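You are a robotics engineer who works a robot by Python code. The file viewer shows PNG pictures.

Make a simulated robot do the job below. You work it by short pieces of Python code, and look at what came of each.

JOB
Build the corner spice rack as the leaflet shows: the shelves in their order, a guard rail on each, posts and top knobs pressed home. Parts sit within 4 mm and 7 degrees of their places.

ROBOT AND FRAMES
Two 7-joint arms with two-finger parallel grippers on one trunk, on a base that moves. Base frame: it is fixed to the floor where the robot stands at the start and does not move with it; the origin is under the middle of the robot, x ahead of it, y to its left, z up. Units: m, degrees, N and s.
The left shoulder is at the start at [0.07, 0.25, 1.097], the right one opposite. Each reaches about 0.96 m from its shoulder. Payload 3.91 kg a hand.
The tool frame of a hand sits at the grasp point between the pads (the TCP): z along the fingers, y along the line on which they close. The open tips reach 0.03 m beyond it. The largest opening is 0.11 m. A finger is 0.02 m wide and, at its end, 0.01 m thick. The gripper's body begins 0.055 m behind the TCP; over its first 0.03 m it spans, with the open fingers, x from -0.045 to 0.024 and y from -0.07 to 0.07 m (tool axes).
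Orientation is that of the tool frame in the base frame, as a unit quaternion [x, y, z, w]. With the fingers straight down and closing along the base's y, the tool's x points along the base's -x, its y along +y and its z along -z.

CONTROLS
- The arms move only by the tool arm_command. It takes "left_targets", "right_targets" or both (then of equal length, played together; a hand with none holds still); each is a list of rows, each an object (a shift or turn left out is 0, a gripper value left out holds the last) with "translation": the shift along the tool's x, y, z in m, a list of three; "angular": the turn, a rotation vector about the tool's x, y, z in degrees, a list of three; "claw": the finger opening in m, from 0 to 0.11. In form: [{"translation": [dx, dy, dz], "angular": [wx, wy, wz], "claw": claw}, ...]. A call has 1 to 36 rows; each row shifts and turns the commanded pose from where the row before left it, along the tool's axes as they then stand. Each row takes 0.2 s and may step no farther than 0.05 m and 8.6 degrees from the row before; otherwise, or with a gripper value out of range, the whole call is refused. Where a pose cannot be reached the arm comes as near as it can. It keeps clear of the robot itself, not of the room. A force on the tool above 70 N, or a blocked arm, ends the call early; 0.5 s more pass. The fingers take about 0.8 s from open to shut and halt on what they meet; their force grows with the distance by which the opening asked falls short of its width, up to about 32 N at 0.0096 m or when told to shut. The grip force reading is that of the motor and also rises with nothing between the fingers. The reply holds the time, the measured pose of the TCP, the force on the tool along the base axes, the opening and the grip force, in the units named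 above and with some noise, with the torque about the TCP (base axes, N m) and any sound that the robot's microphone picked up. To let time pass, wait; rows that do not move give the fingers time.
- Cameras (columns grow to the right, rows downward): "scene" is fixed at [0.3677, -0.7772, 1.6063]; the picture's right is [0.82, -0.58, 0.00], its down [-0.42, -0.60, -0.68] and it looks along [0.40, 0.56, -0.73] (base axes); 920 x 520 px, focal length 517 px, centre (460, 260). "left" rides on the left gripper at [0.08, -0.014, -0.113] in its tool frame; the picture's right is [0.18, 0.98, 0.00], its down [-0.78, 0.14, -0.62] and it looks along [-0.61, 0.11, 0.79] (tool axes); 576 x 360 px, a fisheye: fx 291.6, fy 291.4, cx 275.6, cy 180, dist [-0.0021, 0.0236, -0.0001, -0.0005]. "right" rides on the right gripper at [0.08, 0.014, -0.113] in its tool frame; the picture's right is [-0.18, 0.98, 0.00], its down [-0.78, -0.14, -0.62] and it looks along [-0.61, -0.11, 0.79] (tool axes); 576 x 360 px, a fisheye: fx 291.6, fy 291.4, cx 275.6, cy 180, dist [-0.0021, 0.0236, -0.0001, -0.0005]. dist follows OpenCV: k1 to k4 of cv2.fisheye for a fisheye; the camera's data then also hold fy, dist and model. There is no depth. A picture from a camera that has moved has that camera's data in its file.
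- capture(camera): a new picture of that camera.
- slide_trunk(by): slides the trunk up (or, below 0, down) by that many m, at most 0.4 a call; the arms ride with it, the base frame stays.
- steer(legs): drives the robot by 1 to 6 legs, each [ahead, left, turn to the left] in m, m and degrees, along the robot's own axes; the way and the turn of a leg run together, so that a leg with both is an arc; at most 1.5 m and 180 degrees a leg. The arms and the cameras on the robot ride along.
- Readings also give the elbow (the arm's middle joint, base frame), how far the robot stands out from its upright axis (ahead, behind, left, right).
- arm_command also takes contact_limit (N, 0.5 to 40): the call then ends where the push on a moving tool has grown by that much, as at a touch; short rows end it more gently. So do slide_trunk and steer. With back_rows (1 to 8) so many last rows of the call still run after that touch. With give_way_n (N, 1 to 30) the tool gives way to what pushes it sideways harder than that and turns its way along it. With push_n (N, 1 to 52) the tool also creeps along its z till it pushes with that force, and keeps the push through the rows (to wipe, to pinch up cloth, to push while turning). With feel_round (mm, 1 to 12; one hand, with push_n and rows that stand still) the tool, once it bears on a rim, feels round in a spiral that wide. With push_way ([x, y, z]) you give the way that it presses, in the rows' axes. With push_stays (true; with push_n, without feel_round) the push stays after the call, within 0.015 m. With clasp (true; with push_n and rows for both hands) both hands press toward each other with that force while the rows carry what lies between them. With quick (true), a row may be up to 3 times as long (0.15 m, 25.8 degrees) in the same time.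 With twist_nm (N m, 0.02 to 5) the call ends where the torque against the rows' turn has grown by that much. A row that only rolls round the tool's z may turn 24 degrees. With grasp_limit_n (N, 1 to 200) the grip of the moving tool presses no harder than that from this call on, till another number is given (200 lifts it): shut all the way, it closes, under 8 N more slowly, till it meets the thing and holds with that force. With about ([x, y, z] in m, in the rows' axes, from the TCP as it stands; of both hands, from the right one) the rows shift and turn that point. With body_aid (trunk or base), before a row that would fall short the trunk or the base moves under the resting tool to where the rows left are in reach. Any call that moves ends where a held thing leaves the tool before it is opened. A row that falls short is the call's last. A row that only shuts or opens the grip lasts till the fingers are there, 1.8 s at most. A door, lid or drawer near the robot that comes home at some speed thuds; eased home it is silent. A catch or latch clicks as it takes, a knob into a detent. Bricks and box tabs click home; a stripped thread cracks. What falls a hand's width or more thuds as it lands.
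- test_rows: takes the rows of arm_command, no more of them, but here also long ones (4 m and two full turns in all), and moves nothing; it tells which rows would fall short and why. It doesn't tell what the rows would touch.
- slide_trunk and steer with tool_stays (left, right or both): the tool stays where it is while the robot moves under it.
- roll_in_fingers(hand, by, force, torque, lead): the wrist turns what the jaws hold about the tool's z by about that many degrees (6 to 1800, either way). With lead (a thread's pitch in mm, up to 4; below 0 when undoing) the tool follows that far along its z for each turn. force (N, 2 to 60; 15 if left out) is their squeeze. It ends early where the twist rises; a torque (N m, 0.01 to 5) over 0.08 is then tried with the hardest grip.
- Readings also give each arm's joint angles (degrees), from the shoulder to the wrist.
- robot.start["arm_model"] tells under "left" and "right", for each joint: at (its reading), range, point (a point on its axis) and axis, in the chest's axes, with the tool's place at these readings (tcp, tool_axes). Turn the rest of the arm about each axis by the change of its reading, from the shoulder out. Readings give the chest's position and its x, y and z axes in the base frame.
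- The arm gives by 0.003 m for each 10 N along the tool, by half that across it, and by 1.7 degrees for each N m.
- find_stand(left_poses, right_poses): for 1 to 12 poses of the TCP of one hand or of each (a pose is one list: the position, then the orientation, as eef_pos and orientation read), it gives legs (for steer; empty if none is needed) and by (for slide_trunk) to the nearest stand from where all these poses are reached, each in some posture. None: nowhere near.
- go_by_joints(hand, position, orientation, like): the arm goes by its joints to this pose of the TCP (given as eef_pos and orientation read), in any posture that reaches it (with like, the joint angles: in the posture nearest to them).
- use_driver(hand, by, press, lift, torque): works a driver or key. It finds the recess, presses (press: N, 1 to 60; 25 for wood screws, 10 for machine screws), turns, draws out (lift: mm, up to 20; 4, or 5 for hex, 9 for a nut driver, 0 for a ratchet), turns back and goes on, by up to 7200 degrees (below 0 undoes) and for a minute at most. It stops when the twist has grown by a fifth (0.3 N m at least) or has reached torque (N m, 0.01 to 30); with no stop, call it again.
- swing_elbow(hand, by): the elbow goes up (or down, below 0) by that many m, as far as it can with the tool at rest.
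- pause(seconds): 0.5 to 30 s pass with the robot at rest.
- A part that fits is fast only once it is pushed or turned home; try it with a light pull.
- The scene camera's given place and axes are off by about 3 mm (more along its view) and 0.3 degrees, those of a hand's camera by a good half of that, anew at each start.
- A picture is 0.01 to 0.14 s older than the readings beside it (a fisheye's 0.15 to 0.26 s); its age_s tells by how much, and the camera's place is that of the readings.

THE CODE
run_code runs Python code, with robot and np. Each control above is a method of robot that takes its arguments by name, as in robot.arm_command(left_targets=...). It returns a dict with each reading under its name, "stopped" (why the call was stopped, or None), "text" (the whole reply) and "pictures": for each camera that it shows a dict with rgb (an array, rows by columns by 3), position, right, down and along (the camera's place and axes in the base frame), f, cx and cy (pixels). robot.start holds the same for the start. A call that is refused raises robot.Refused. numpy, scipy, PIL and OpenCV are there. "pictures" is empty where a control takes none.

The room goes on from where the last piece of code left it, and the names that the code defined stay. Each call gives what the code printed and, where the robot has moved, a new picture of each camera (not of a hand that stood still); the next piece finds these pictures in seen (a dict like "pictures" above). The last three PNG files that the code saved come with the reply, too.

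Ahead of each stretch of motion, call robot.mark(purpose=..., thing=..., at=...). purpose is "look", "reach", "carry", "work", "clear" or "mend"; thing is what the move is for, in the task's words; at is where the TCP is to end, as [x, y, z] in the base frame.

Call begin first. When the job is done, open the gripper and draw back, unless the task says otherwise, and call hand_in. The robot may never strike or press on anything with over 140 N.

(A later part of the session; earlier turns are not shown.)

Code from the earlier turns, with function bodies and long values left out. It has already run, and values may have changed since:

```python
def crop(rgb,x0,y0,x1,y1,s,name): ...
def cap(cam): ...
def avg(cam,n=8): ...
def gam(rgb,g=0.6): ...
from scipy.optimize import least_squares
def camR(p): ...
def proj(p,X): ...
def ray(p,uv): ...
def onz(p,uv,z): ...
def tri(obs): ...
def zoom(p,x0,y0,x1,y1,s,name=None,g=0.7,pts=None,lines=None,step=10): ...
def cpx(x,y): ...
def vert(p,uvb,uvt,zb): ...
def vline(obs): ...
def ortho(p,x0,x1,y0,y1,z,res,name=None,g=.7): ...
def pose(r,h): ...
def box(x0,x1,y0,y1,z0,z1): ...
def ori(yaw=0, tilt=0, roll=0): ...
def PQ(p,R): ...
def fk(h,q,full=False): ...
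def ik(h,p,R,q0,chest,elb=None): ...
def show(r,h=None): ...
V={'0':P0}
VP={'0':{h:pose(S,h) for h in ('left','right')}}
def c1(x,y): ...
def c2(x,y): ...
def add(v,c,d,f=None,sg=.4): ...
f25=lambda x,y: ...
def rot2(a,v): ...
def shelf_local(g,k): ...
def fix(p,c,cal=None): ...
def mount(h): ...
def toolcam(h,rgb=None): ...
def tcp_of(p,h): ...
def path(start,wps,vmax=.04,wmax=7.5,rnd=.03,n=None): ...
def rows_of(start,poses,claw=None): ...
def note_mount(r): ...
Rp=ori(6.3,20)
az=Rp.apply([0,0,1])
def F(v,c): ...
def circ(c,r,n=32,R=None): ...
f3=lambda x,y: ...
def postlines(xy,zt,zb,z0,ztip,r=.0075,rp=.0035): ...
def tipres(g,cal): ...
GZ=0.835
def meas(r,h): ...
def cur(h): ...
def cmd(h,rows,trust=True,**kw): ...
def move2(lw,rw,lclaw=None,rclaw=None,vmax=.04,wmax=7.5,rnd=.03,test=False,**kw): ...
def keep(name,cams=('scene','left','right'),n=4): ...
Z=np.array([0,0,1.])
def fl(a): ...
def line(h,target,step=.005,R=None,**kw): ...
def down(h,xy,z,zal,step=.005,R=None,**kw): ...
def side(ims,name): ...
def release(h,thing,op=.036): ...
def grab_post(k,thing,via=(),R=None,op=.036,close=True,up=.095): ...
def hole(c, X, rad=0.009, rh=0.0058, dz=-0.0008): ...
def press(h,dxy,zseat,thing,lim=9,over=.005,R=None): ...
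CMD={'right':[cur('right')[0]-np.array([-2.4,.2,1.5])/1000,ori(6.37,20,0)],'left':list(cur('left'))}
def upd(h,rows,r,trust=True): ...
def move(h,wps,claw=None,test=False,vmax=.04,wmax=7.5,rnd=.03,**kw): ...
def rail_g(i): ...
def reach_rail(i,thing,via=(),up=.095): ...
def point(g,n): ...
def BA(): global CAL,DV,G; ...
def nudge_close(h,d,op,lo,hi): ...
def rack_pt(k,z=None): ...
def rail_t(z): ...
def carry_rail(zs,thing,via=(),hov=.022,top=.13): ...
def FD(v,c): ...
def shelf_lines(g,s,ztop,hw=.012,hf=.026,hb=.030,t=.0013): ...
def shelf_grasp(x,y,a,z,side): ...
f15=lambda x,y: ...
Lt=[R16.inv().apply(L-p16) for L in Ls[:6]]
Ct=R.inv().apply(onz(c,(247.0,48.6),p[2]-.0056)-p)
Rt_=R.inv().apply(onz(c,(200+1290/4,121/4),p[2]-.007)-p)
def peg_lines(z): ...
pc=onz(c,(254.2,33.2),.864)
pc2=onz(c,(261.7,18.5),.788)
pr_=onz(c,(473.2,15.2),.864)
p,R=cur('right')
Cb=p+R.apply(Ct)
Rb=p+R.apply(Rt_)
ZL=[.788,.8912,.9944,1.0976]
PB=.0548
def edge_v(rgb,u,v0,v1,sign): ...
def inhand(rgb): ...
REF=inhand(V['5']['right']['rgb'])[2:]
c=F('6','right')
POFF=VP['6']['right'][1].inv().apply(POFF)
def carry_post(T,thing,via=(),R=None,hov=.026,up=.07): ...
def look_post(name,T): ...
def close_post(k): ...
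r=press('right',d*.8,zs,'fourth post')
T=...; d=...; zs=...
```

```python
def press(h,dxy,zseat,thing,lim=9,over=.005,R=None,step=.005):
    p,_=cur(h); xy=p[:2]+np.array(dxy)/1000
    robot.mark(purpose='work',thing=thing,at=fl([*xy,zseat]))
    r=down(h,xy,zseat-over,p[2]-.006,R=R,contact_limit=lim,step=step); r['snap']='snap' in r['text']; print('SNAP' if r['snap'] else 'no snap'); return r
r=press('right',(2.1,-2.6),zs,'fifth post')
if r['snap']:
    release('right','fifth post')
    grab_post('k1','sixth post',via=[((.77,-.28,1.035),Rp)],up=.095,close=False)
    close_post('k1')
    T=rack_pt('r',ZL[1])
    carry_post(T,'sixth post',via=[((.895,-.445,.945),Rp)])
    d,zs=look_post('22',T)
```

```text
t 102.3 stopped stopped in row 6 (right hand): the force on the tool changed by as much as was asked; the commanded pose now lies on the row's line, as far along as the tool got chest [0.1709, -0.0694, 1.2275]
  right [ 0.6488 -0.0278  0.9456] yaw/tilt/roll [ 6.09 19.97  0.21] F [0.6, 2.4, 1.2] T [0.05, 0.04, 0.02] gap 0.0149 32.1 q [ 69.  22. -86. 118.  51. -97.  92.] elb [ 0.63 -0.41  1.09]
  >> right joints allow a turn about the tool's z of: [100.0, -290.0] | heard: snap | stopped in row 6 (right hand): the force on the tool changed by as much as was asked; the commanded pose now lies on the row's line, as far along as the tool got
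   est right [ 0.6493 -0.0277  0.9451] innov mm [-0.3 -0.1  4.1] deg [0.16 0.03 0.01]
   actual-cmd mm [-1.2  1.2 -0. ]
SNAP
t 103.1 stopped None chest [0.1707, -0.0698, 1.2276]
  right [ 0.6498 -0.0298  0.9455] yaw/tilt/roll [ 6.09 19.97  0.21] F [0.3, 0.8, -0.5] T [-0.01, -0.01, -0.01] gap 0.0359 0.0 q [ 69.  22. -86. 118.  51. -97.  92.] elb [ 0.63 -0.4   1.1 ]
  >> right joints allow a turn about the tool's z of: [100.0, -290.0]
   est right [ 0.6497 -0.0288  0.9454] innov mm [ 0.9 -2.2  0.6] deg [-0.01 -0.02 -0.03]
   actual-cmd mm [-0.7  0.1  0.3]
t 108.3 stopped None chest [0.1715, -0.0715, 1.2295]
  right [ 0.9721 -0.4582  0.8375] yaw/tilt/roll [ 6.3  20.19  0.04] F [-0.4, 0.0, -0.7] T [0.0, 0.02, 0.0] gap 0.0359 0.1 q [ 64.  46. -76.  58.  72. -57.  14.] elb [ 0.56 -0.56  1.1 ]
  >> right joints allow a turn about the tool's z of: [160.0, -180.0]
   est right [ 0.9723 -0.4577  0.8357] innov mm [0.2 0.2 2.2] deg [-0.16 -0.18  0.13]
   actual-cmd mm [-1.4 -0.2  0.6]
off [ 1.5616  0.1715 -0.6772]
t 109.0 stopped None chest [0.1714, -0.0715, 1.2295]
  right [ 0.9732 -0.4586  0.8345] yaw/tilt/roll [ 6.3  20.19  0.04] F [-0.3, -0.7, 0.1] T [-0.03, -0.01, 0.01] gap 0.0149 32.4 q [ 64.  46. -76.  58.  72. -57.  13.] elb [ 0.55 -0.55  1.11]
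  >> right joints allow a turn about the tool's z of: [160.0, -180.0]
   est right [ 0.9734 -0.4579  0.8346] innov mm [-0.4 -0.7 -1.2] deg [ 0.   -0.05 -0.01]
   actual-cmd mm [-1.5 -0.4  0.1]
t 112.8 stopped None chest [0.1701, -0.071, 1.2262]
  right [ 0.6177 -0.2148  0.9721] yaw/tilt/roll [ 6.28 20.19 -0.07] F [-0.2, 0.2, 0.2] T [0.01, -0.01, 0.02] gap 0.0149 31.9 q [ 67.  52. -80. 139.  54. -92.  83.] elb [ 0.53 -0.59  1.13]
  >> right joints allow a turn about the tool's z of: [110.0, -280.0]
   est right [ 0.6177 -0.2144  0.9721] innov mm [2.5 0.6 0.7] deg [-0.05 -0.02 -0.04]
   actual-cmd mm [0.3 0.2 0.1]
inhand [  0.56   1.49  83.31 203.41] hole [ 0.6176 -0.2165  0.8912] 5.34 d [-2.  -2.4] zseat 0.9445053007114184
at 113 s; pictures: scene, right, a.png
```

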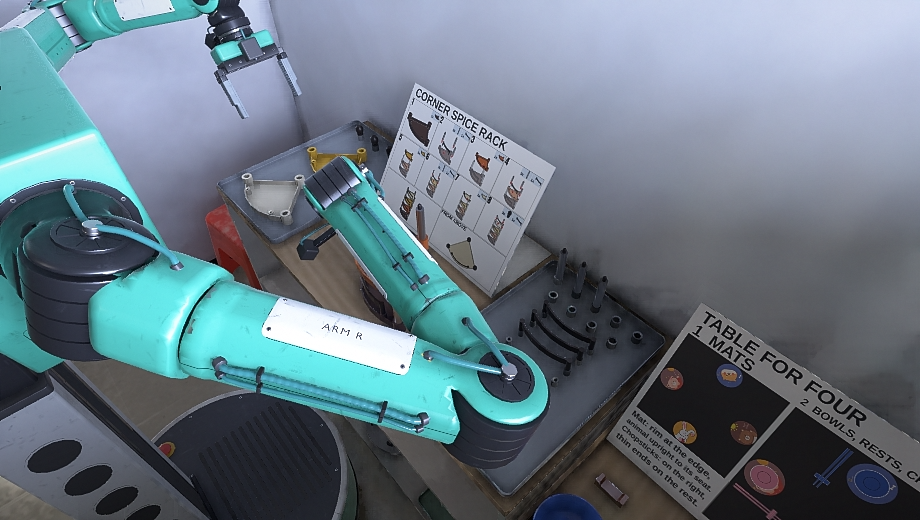

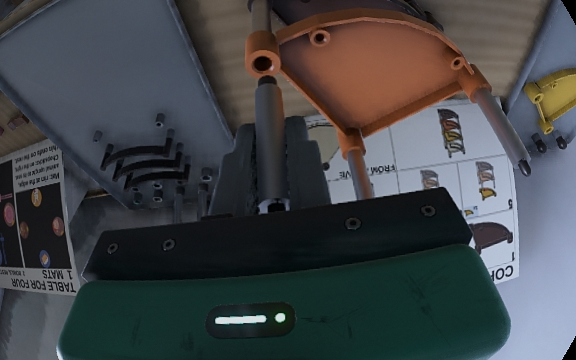

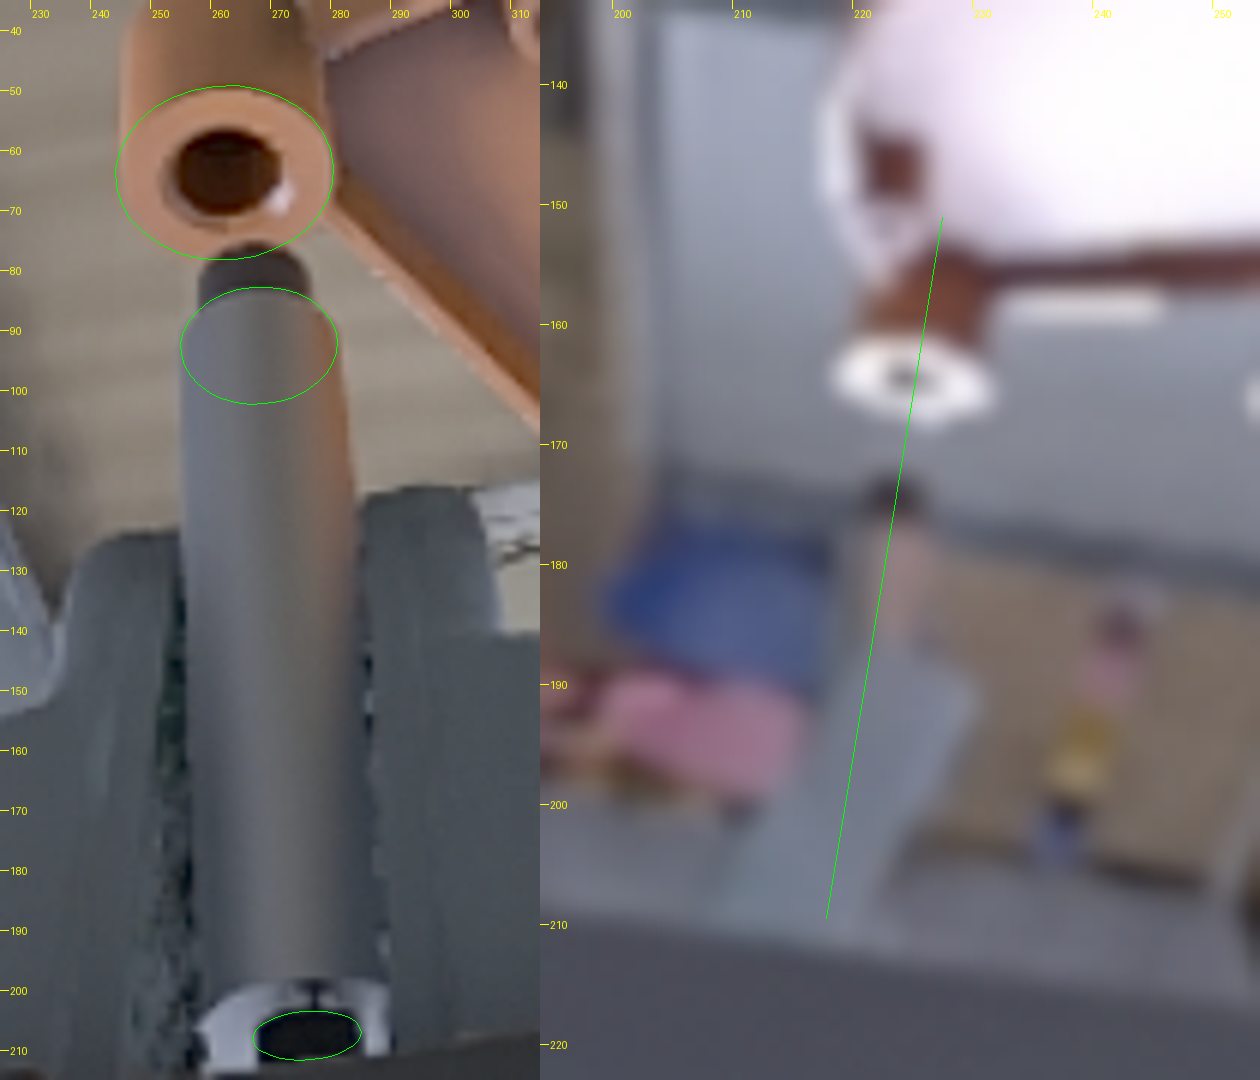

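```python
r=press('right',(-1.6,-2.1),zs,'sixth post')
def look_railgrasp(name,i):
    keep(name); c=F(name,'right')
    zoom(c,185,10,265,90,10,'a.png',g=.55,lines=[proj(c,circ(point(G,f'r{i}R'),.0048))],step=10)
    print('off',(rail_g(i)-cur('right')[0])*1000)
def look_rack(name,lv,fn='b.png'):
    c=F(name,'scene'); X=np.array([rack_pt(k,ZL[lv]+.076) for k in 'lcr']+[rack_pt(k,ZL[lv]-.008) for k in '12']); uv=proj(c,X); print(np.round(uv,1).tolist())
    x0,y0=(uv.min(0)-12).astype(int); x1,y1=(uv.max(0)+15).astype(int); print('crop origin',x0,y0,'scale 9')
    zoom(c,x0,y0,x1,y1,9,fn,pts=uv)
if r['snap']:
    release('right','sixth post')
    r=reach_rail(1,'second guard rail',up=.09)
    look_railgrasp('23',1); look_rack('23',1)
```

```text
t 115.0 stopped stopped in row 7 (right hand): the force on the tool changed by as much as was asked; the commanded pose now lies on the row's line, as far along as the tool got chest [0.17, -0.0712, 1.2261]
  right [ 0.6153 -0.2145  0.9448] yaw/tilt/roll [ 6.28 20.19 -0.07] F [1.5, -0.9, 1.2] T [-0.04, -0.03, 0.03] gap 0.0149 32.0 q [ 63.  52. -82. 138.  49. -90.  83.] elb [ 0.53 -0.59  1.11]
  >> right joints allow a turn about the tool's z of: [120.0, -280.0] | heard: snap | stopped in row 7 (right hand): the force on the tool changed by as much as was asked; the commanded pose now lies on the row's line, as far along as the tool got
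   est right [ 0.6155 -0.2145  0.9448] innov mm [-0.6  2.   5.2] deg [ 0.   -0.11  0.03]
   actual-cmd mm [-0.2  2.   0. ]
SNAP
t 115.6 stopped None chest [0.1702, -0.0709, 1.2261]
  right [ 0.6142 -0.2151  0.9435] yaw/tilt/roll [ 6.28 20.19 -0.07] F [1.1, 0.3, -0.1] T [0.0, 0.0, 0.0] gap 0.0359 0.1 q [ 63.  52. -82. 138.  49. -90.  83.] elb [ 0.53 -0.59  1.11]
  >> right joints allow a turn about the tool's z of: [120.0, -280.0]
   est right [ 0.6147 -0.2145  0.9441] innov mm [-1.6  0.1 -1.4] deg [-0.06  0.09  0.02]
   actual-cmd mm [-1.   1.9 -0.6]
aim [ 0.7964 -0.4268  0.825 ]
t 119.8 stopped None chest [0.1706, -0.0721, 1.2269]
  right [ 0.794  -0.4276  0.8231] yaw/tilt/roll [96.32 -0.01 -0.16] F [0.2, -0.3, 0.5] T [-0.04, 0.01, 0.02] gap 0.0204 0.1 q [ 64.  59. -84.  88.  76. -73. -60.] elb [ 0.5  -0.62  1.13]
  >> right joints allow a turn about the tool's z of: [230.0, -110.0]
   est right [ 0.7943 -0.4277  0.8231] innov mm [-1.4 -2.7 -1.8] deg [ 0.02 -0.03  0.06]
   actual-cmd mm [-1.9 -0.8 -1.8]
off [2.0839 0.9065 1.9099]
[[354.3, 192.6], [419.1, 207.9], [389.0, 257.4], [356.9, 238.8], [376.7, 278.7]]
crop origin 342 180 scale 9
at 120 s; pictures: scene, right, a.png, b.png
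```

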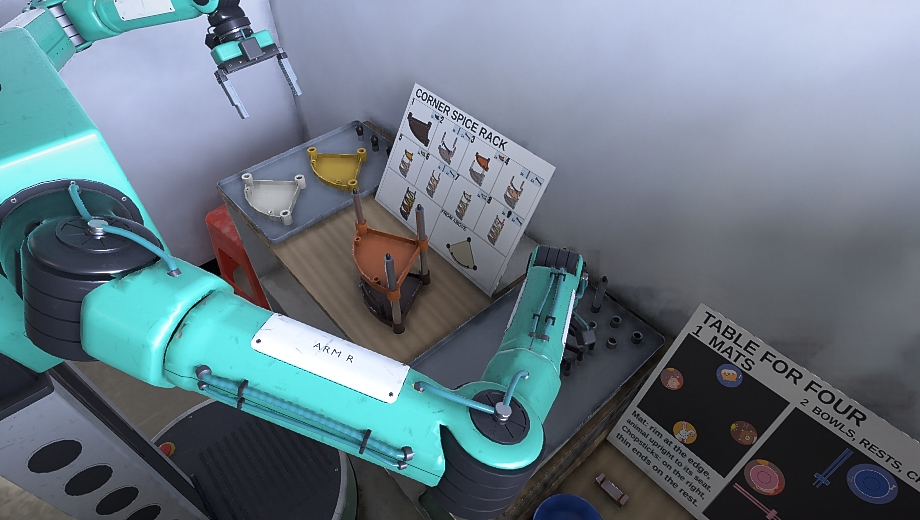

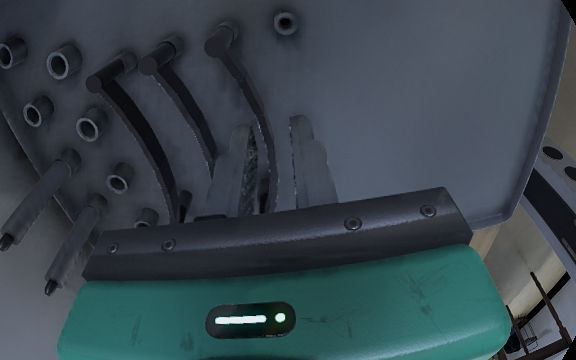

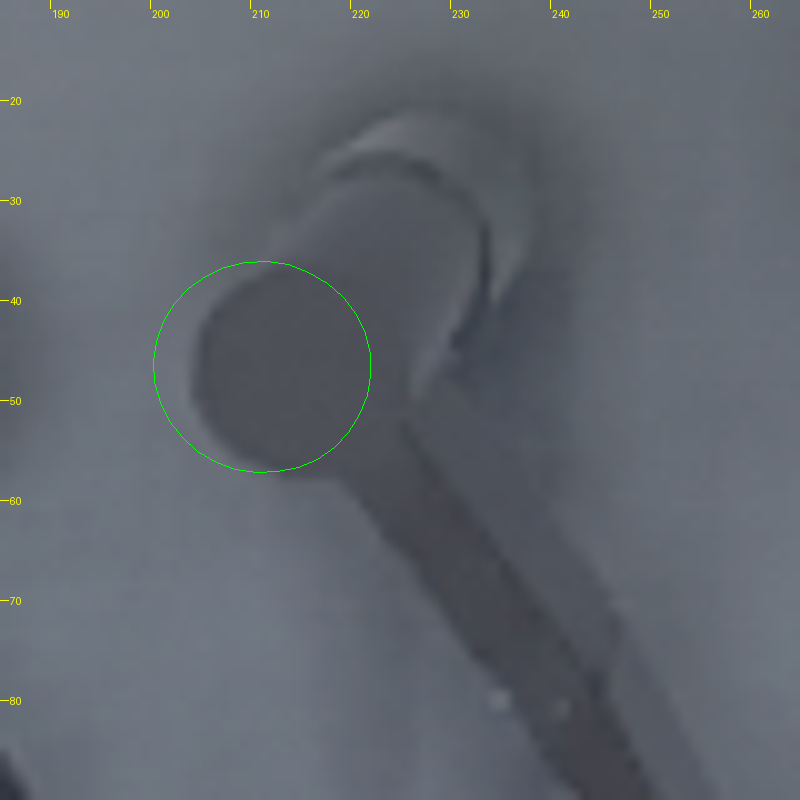

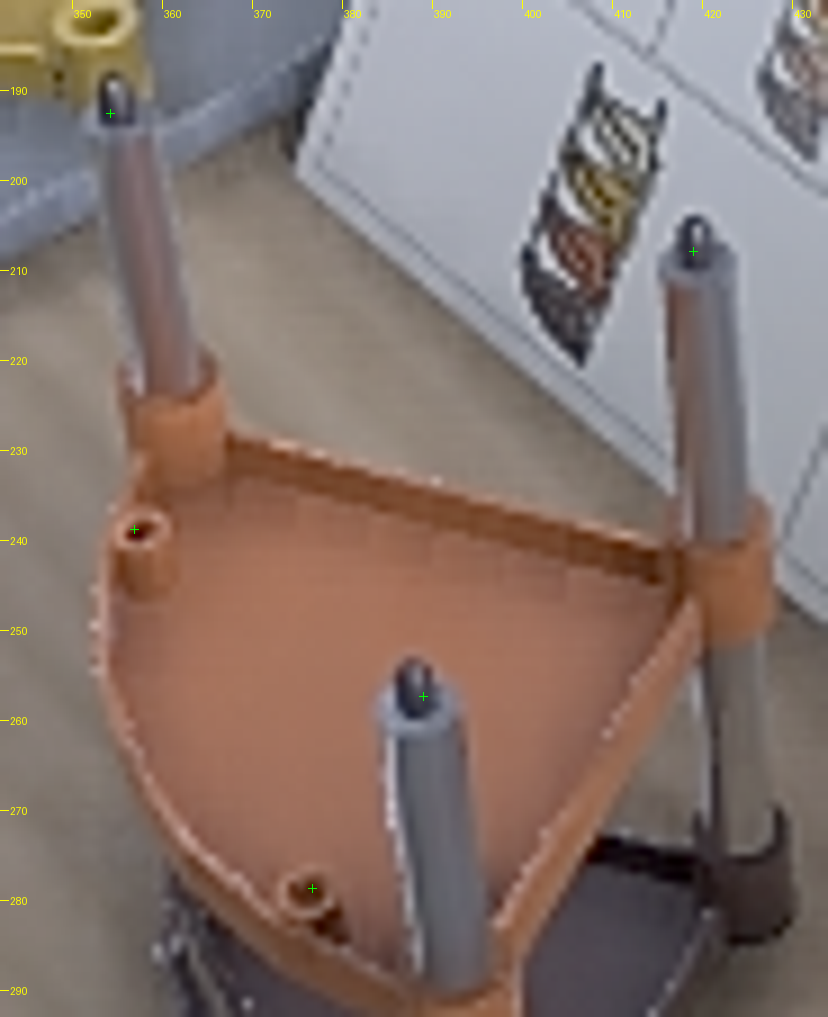

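```python
def fit_rack(obs):
    # obs: (cam, key, z, uv, sigma)
    def f(x):
        g=dict(G); g['Ax'],g['Ay'],g['Aa']=x; e=[]
        for c,k,z,uv,sg in obs:
            X=point(g,'A'+k); X[2]=z; e+=list((proj(c,X)[0]-uv)/sg)
        return e
    s=least_squares(f,[G['Ax'],G['Ay'],G['Aa']],x_scale='jac'); G['Ax'],G['Ay'],G['Aa']=s.x; print('rack',s.x,np.round(s.fun,1))
c=F('23','scene'); fz=lambda x,y:(342+x/9,180+y/9)
fit_rack([(c,k,ZL[1]+(.076 if k in 'lcr' else -.008),fz(*uv),.3) for k,uv in {'l':(117,116),'c':(699,260),'r':(417,704),'1':(139,531),'2':(307,893)}.items()])
LEGT=np.array([.0587,-.0139,.0124])
def close_rail(name,uv):
    c=F(name,'right'); p,R=cur('right'); d=(onz(c,uv,G['gz'])-(p+R.apply(LEGT)))*1000; print(d); d[2]*=.6
    return nudge_close('right',d,.012,.002,.006)
close_rail('23',(215,47.4))
def carry_rail(lv,thing,via=(),hov=.021,top=.13):
    p,R0=CMD['right']; T=rail_t(ZL[lv]+.0356); R=ori(90+G['Aa']-.3,0); print('aim',T)
    robot.mark(purpose='carry',thing=thing,at=fl(T))
    return move('right',[(p+Z*.06,R0)]+list(via)+[(T+Z*top,R),(T+Z*hov,R)])
def look_rail(name,lv):
    keep(name); c=F(name,'right'); p,R=cur('right'); z=ZL[lv]-.008; X=p+R.apply(LEGT)
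    a=zoom(c,195,5,260,70,12,g=.6,lines=[proj(c,L) for L in [circ(X,.0048),circ([*X[:2],z],.0068)]])
    c=F(name,'left'); Y=p+R.apply(LEGT*[-1,1,1]); u,v=proj(c,[*Y[:2],z])[0]
    b=zoom(c,u-25,v-15,u+25,v+45,13,lines=[proj(c,[[*Y[:2],z-.02],Y])]); side([a,b],'a.png')
r=carry_rail(1,'second guard rail',via=[((.72,-.34,1.055),ori(90,0))])
look_rail('24',1)
c=F('24','right'); zoom(c,20,100,160,250,6,'b.png',lines=[proj(c,circ(rack_pt('c',z),r_)) for z,r_ in ((ZL[1],.012),(ZL[1]+.076,.0078))])
```

```text
rack [  0.7274  -0.1385 -10.3305] [ 0.4 -0.1 -0.5 -0.1 -0.2 -0.1 -0.1  0.1  0.4  0.2]
[0.3961 1.65   1.2432]
t 120.7 stopped None chest [0.1707, -0.0722, 1.2269]
  right [ 0.7965 -0.4272  0.8243] yaw/tilt/roll [96.32 -0.09 -0.24] F [3.0, -1.0, 1.3] T [-0.01, -0.08, -0.04] gap 0.0036 32.0 q [ 64.  59. -84.  88.  76. -73. -59.] elb [ 0.5  -0.62  1.13]
  >> right joints allow a turn about the tool's z of: [230.0, -110.0]
   est right [ 0.7954 -0.4268  0.8242] innov mm [ 1.4 -1.4  0.6] deg [-0.06 -0.13 -0.04]
   actual-cmd mm [-1.1 -1.4 -1.3]
aim [ 0.601  -0.1155  0.9268]
t 125.6 stopped None chest [0.1712, -0.0698, 1.2268]
  right [ 0.5994 -0.114   0.9473] yaw/tilt/roll [79.54 -0.09  0.07] F [0.5, 0.2, -0.4] T [-0.03, -0.04, 0.04] gap 0.0036 31.4 q [ 74.  34. -88. 124.  75. -92.  16.] elb [ 0.61 -0.49  1.13]
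  >> right joints allow a turn about the tool's z of: [160.0, -190.0]
   est right [ 0.5998 -0.1139  0.9474] innov mm [0.5 3.  1.8] deg [-0.08  0.3   0.15]
   actual-cmd mm [-1.   1.4 -0.4]
at 126 s; pictures: scene, right, a.png, b.png
```

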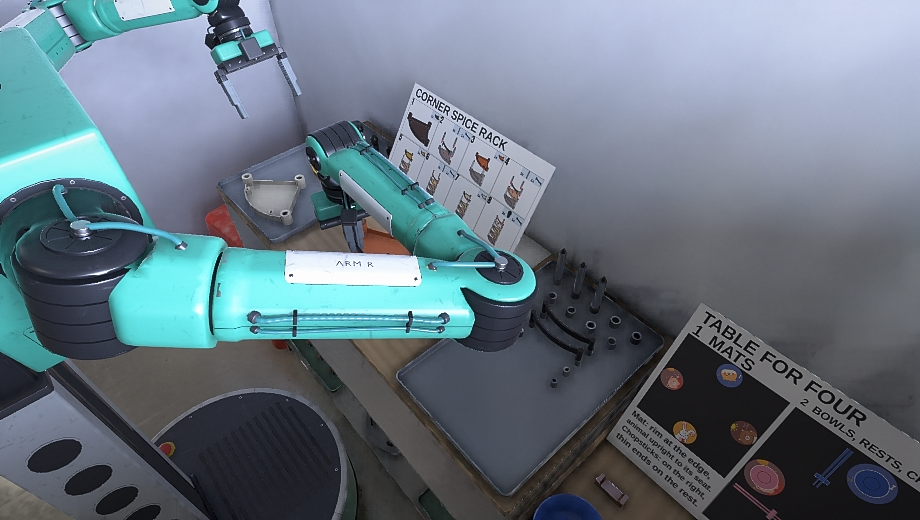

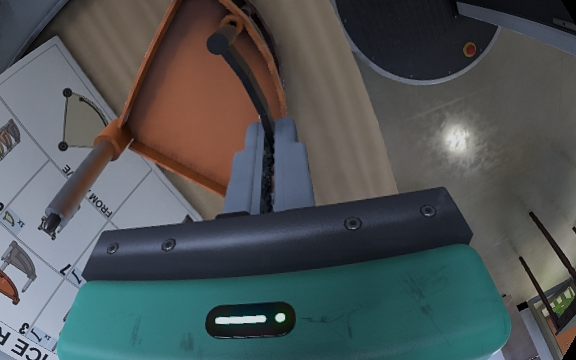

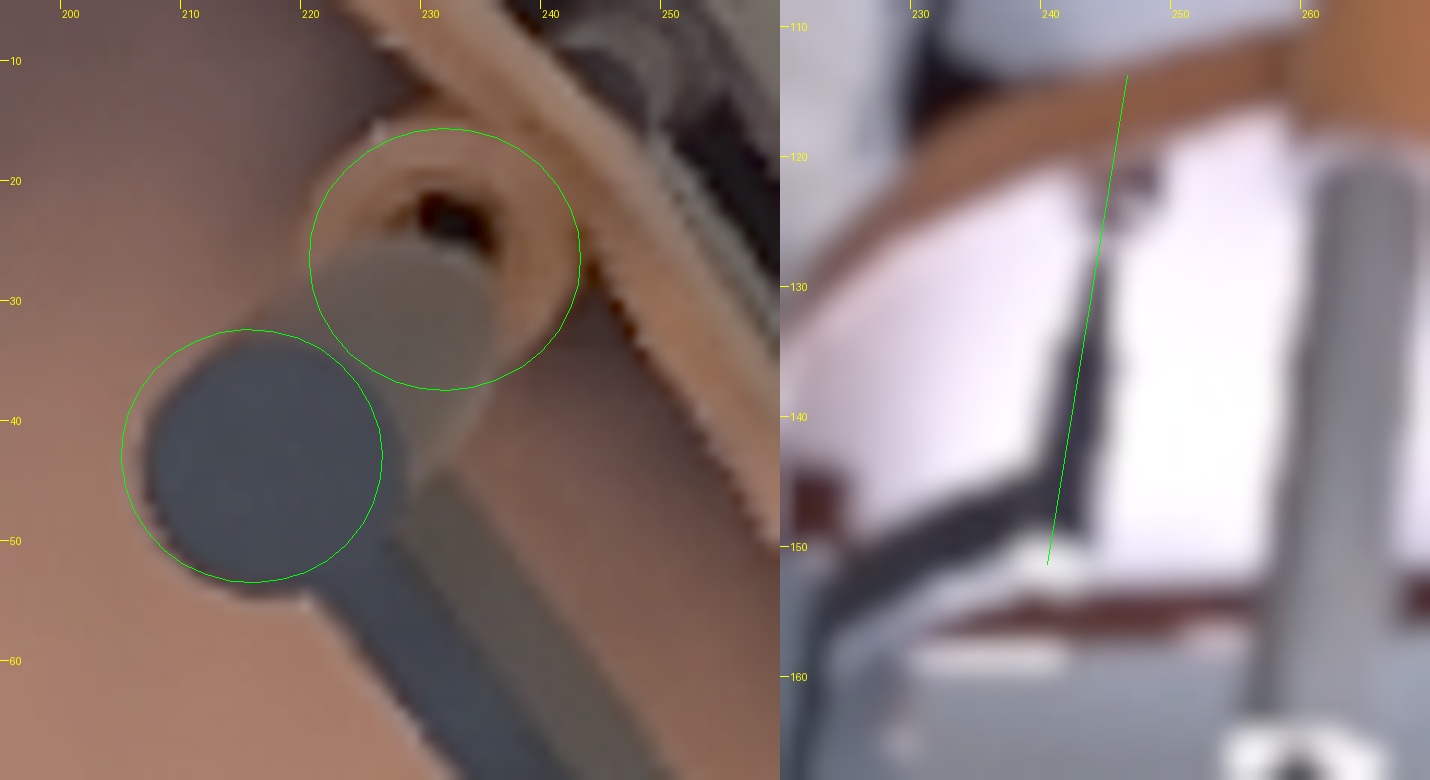

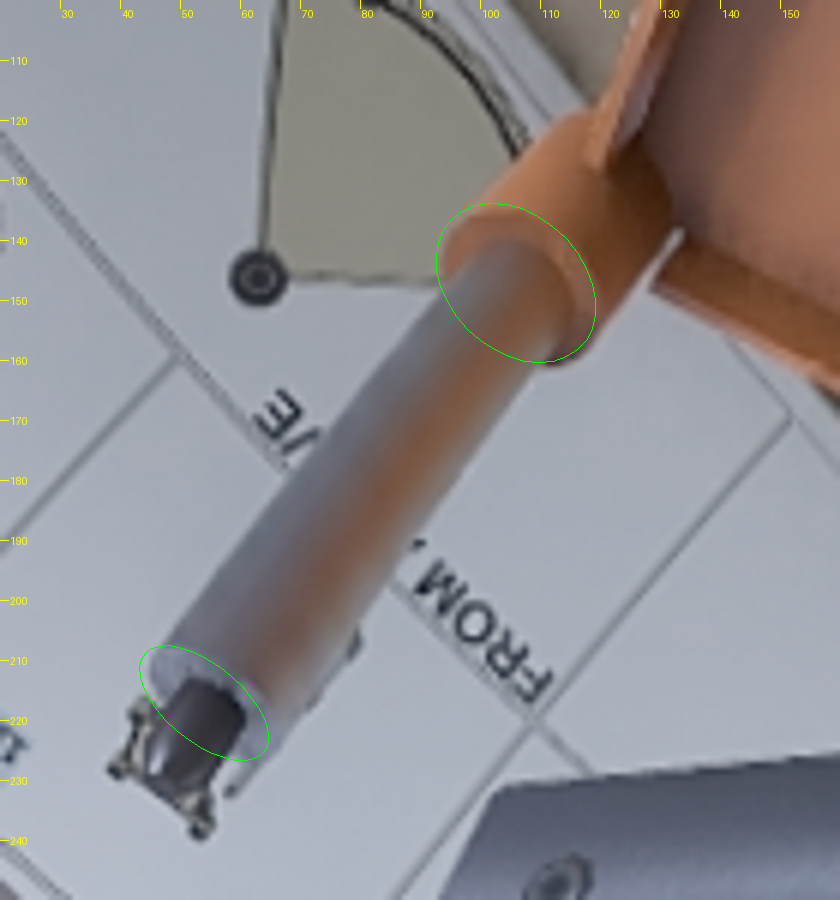

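```python
def rail_d(name,lv,leg_uv,so_uv):
    c=F(name,'right'); p,R=cur('right'); d=(onz(c,so_uv,ZL[lv]-.008)-onz(c,leg_uv,p[2]-.0123))[:2]*1000; print(d); return d
d=rail_d('24',1,(217.7,44.3),(231.8,26.0))
r=press('right',((d[0]+.6)/2,d[1]),ZL[1]+.0356,'second guard rail',lim=3,over=.002,step=.004)
keep('25'); c=F('25','right')
a=zoom(c,195,5,260,70,12,g=.55)
c=F('25','left'); b=zoom(c,200,95,300,195,8); side([a,b],'a.png')
```

```text
[ 0.4442 -1.2599]
t 127.2 stopped stopped in row 6 (right hand): the force on the tool changed by as much as was asked; the commanded pose now lies on the row's line, as far along as the tool got chest [0.171, -0.0697, 1.2267]
  right [ 0.602  -0.1146  0.9332] yaw/tilt/roll [79.54 -0.01  0.16] F [-1.7, 0.6, -0.9] T [0.03, 0.1, 0.01] gap 0.0036 32.2 q [ 72.  34. -88. 123.  73. -91.  15.] elb [ 0.61 -0.48  1.13]
  >> right joints allow a turn about the tool's z of: [160.0, -190.0] | stopped in row 6 (right hand): the force on the tool changed by as much as was asked; the commanded pose now lies on the row's line, as far along as the tool got
   est right [ 0.6016 -0.1147  0.9335] innov mm [1.2 0.5 8.7] deg [0.09 0.09 0.03]
   actual-cmd mm [0.2 1.8 0. ]
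no snap
at 127 s; pictures: scene, right, a.png
```

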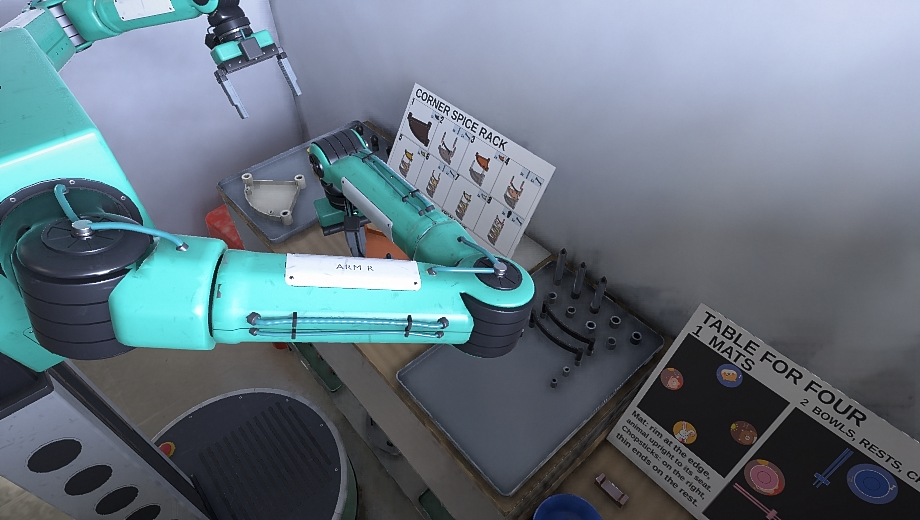

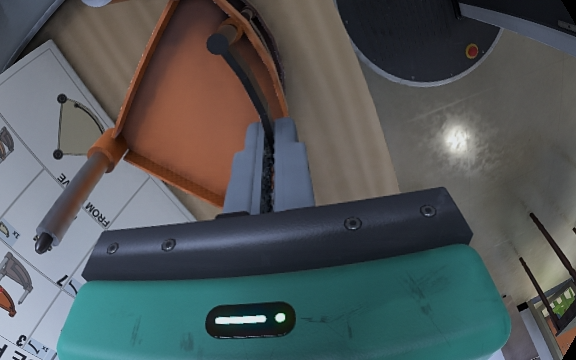

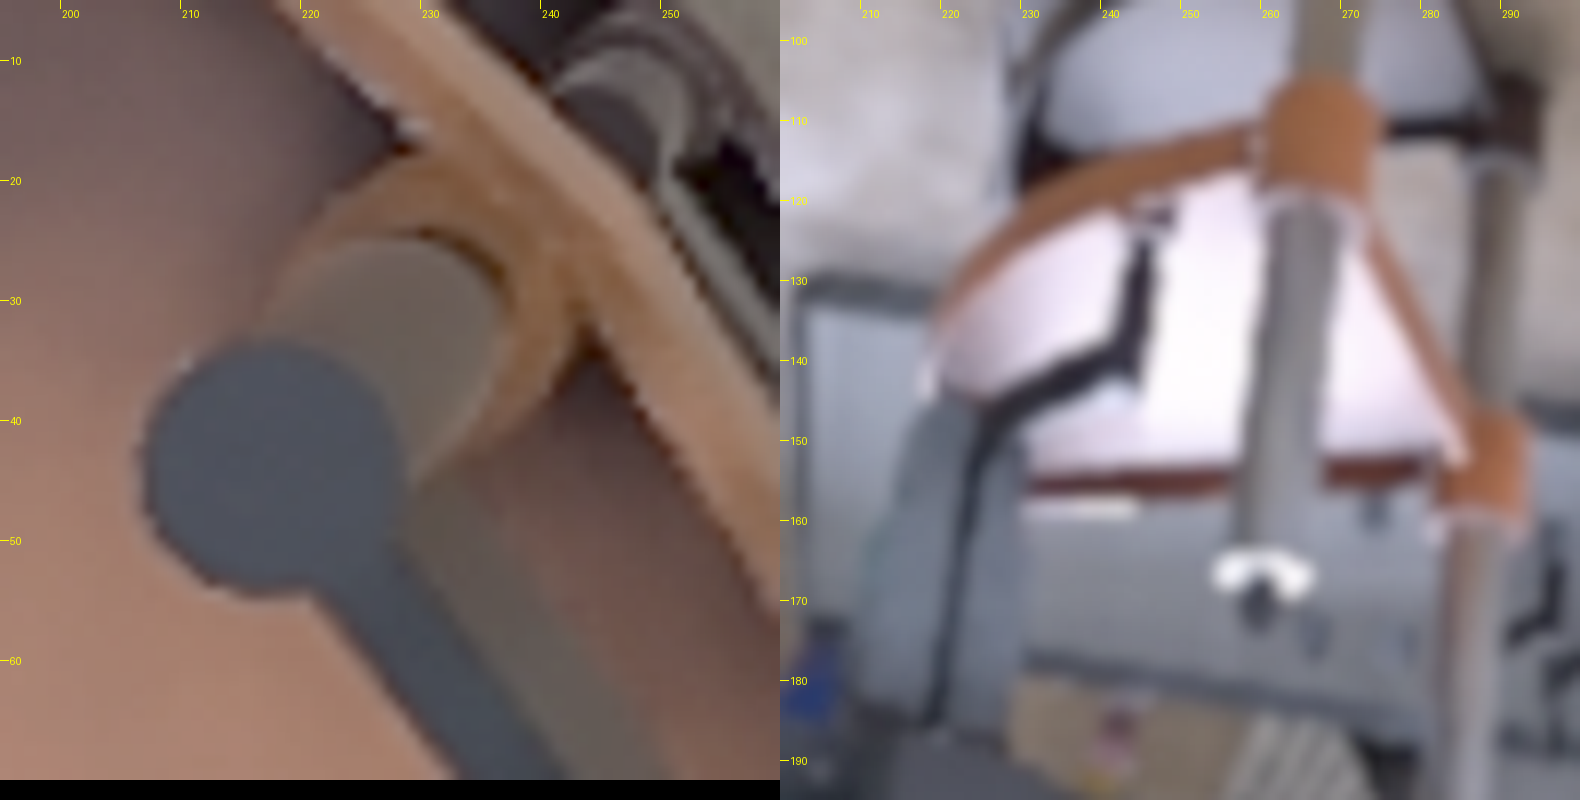

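```python
p,R=cur('right')
r=down('right',p[:2]+[-.001,0],ZL[1]+.0336,p[2]-.002,step=.002,contact_limit=5)
keep('26'); c=F('26','right')
a=zoom(c,195,5,260,70,12,g=.55)
c=F('26','left'); b=zoom(c,200,95,300,195,8); side([a,b],'a.png')
```

```text
t 129.1 stopped stopped in row 5 (right hand): the force on the tool changed by as much as was asked; the commanded pose now lies on the row's line, as far along as the tool got chest [0.1712, -0.0697, 1.2267]
  right [ 0.6003 -0.1156  0.9266] yaw/tilt/roll [79.61 -0.    0.  ] F [-0.8, 0.2, -0.2] T [0.02, 0.04, 0.04] gap 0.0036 31.8 q [ 72.  34. -89. 123.  72. -91.  15.] elb [ 0.61 -0.49  1.12]
  >> right joints allow a turn about the tool's z of: [170.0, -190.0] | stopped in row 5 (right hand): the force on the tool changed by as much as was asked; the commanded pose now lies on the row's line, as far along as the tool got
   est right [ 0.6007 -0.1156  0.9268] innov mm [ 0.1 -1.   2. ] deg [ 0.01 -0.23  0.07]
   actual-cmd mm [0.2 0.7 0. ]
at 129 s; pictures: scene, right, a.png
```

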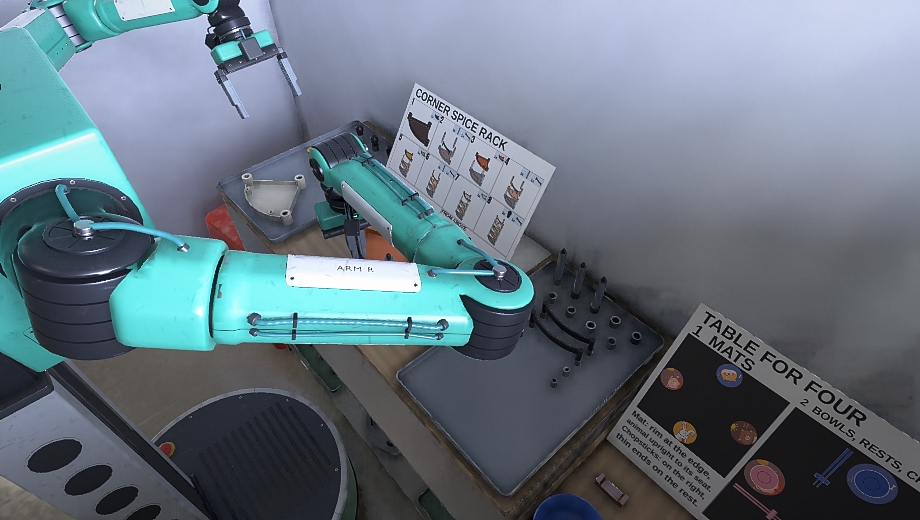

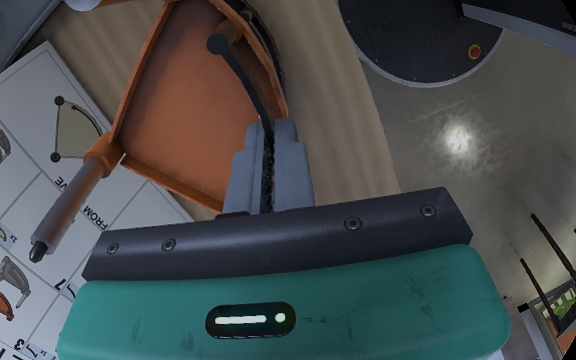

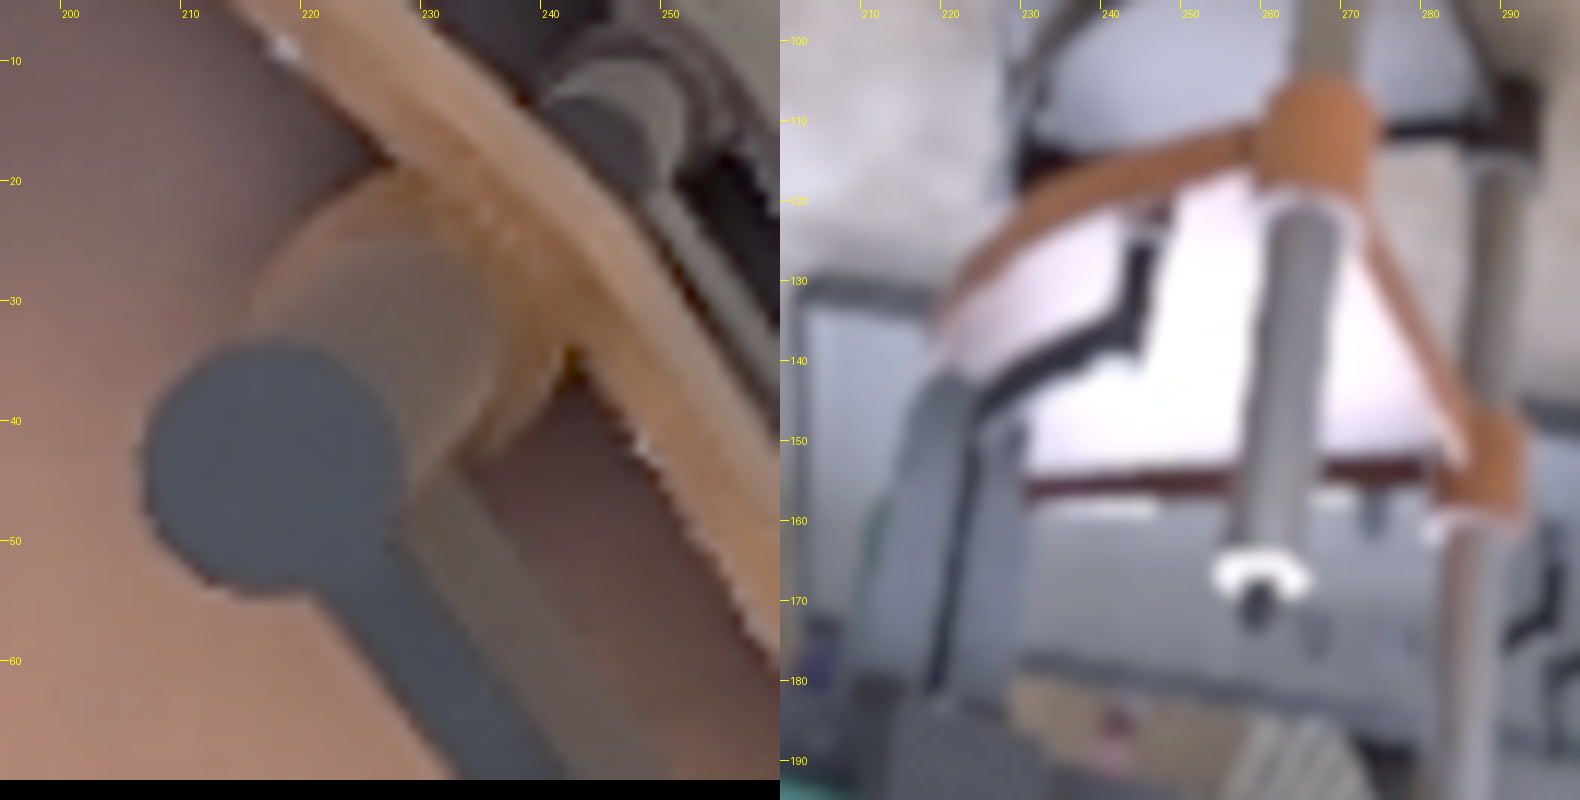

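```python
def move2(lw,rw,lclaw=None,rclaw=None,vmax=.04,wmax=7.5,rnd=.03,test=False,**kw):
    sl,sr=tuple(CMD['left']),tuple(CMD['right'])
    n=max(len(path(sl,lw,vmax,wmax,rnd)),len(path(sr,rw,vmax,wmax,rnd)))
    L=rows_of(sl,path(sl,lw,vmax,wmax,rnd,n),lclaw); Rr_=rows_of(sr,path(sr,rw,vmax,wmax,rnd,n),rclaw)
    t=robot.test_rows(left_targets=L,right_targets=Rr_); print(n,t['text'])
    if test: return t
    assert 'every row is in reach' in t['text']
    r=robot.arm_command(left_targets=L,right_targets=Rr_,**kw); show(r); upd('left',L,r); upd('right',Rr_,r); return r
release('right','second guard rail',.022)
g,Rg=shelf_grasp(G['yx'],G['yy'],G['ya'],.7985,'R'); print(g)
p,R0=CMD['right']; gp=np.r_[point(G,'k2')[:2],GZ]
robot.mark(purpose='reach',thing='yellow shelf',at=fl(g))
r=move2([(g+Z*.13,Rg),(g+Z*.016,Rg)],[(p+Z*.115,R0),((.79,-.34,1.02),ori(25,15)),(gp-az*.11,Rp)],lclaw=.022,rclaw=lambda i,n:.036 if i>4 else None)
keep('27')
Ls=shelf_lines(G,'y',0,.011,.0235,.027)
c=F('27','left'); zoom(c,0,0,360,220,4,'a.png',g=1,lines=[proj(c,L) for L in Ls[:6:2]],step=20)
look_rack('27',1)
```

```text
t 129.8 stopped None chest [0.1712, -0.0698, 1.2268]
  right [ 0.6003 -0.1158  0.9263] yaw/tilt/roll [79.13 -0.07 -0.09] F [0.2, 0.8, -0.3] T [-0.02, 0.02, -0.02] gap 0.0216 0.2 q [ 72.  34. -89. 123.  72. -91.  15.] elb [ 0.61 -0.49  1.12]
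  >> right joints allow a turn about the tool's z of: [170.0, -190.0]
   est right [ 0.6008 -0.1156  0.9269] innov mm [0.2 0.  0.1] deg [-0.07 -0.02 -0.53]
   actual-cmd mm [0.3 0.7 0.1]
[0.7914 0.2818 0.7985]
17 every row is in reach
t 134.3 stopped None chest [0.1722, -0.072, 1.2274]
  left [0.7908 0.2818 0.814 ] yaw/tilt/roll [-127.28    0.15    0.05] F [0.3, 0.4, 0.7] T [-0.04, 0.03, 0.01] gap 0.0216 0.1 q [ 60.  40. -75.  78.  69. -80. -96.] elb [0.46 0.45 1.08]
  right [ 0.931  -0.413   0.9363] yaw/tilt/roll [ 6.2  19.73  0.2 ] F [0.3, 0.3, -0.8] T [-0.01, 0.0, 0.03] gap 0.0358 0.1 q [ 70.  53. -75.  79.  70. -68.  27.] elb [ 0.54 -0.59  1.15]
  >> left joints allow a turn about the tool's z of: [70.0, -320.0] | right joints allow a turn about the tool's z of: [150.0, -200.0]
   est left [0.7912 0.2814 0.8145] innov mm [-0.1 -0.4 -0. ] deg [-0.17  0.04  0.04]
   actual-cmd mm [-0.1 -0.3 -0. ]
   est right [ 0.9311 -0.4128  0.9362] innov mm [ 0.2 -1.2 -2.9] deg [ 0.22  0.38 -0.09]
   actual-cmd mm [ 0.2 -0.7 -2. ]
[[355.1, 192.8], [419.5, 208.9], [388.3, 258.2], [357.4, 239.0], [376.2, 279.3]]
crop origin 343 180 scale 9
at 134 s; pictures: scene, right, left, a.png, b.png
```

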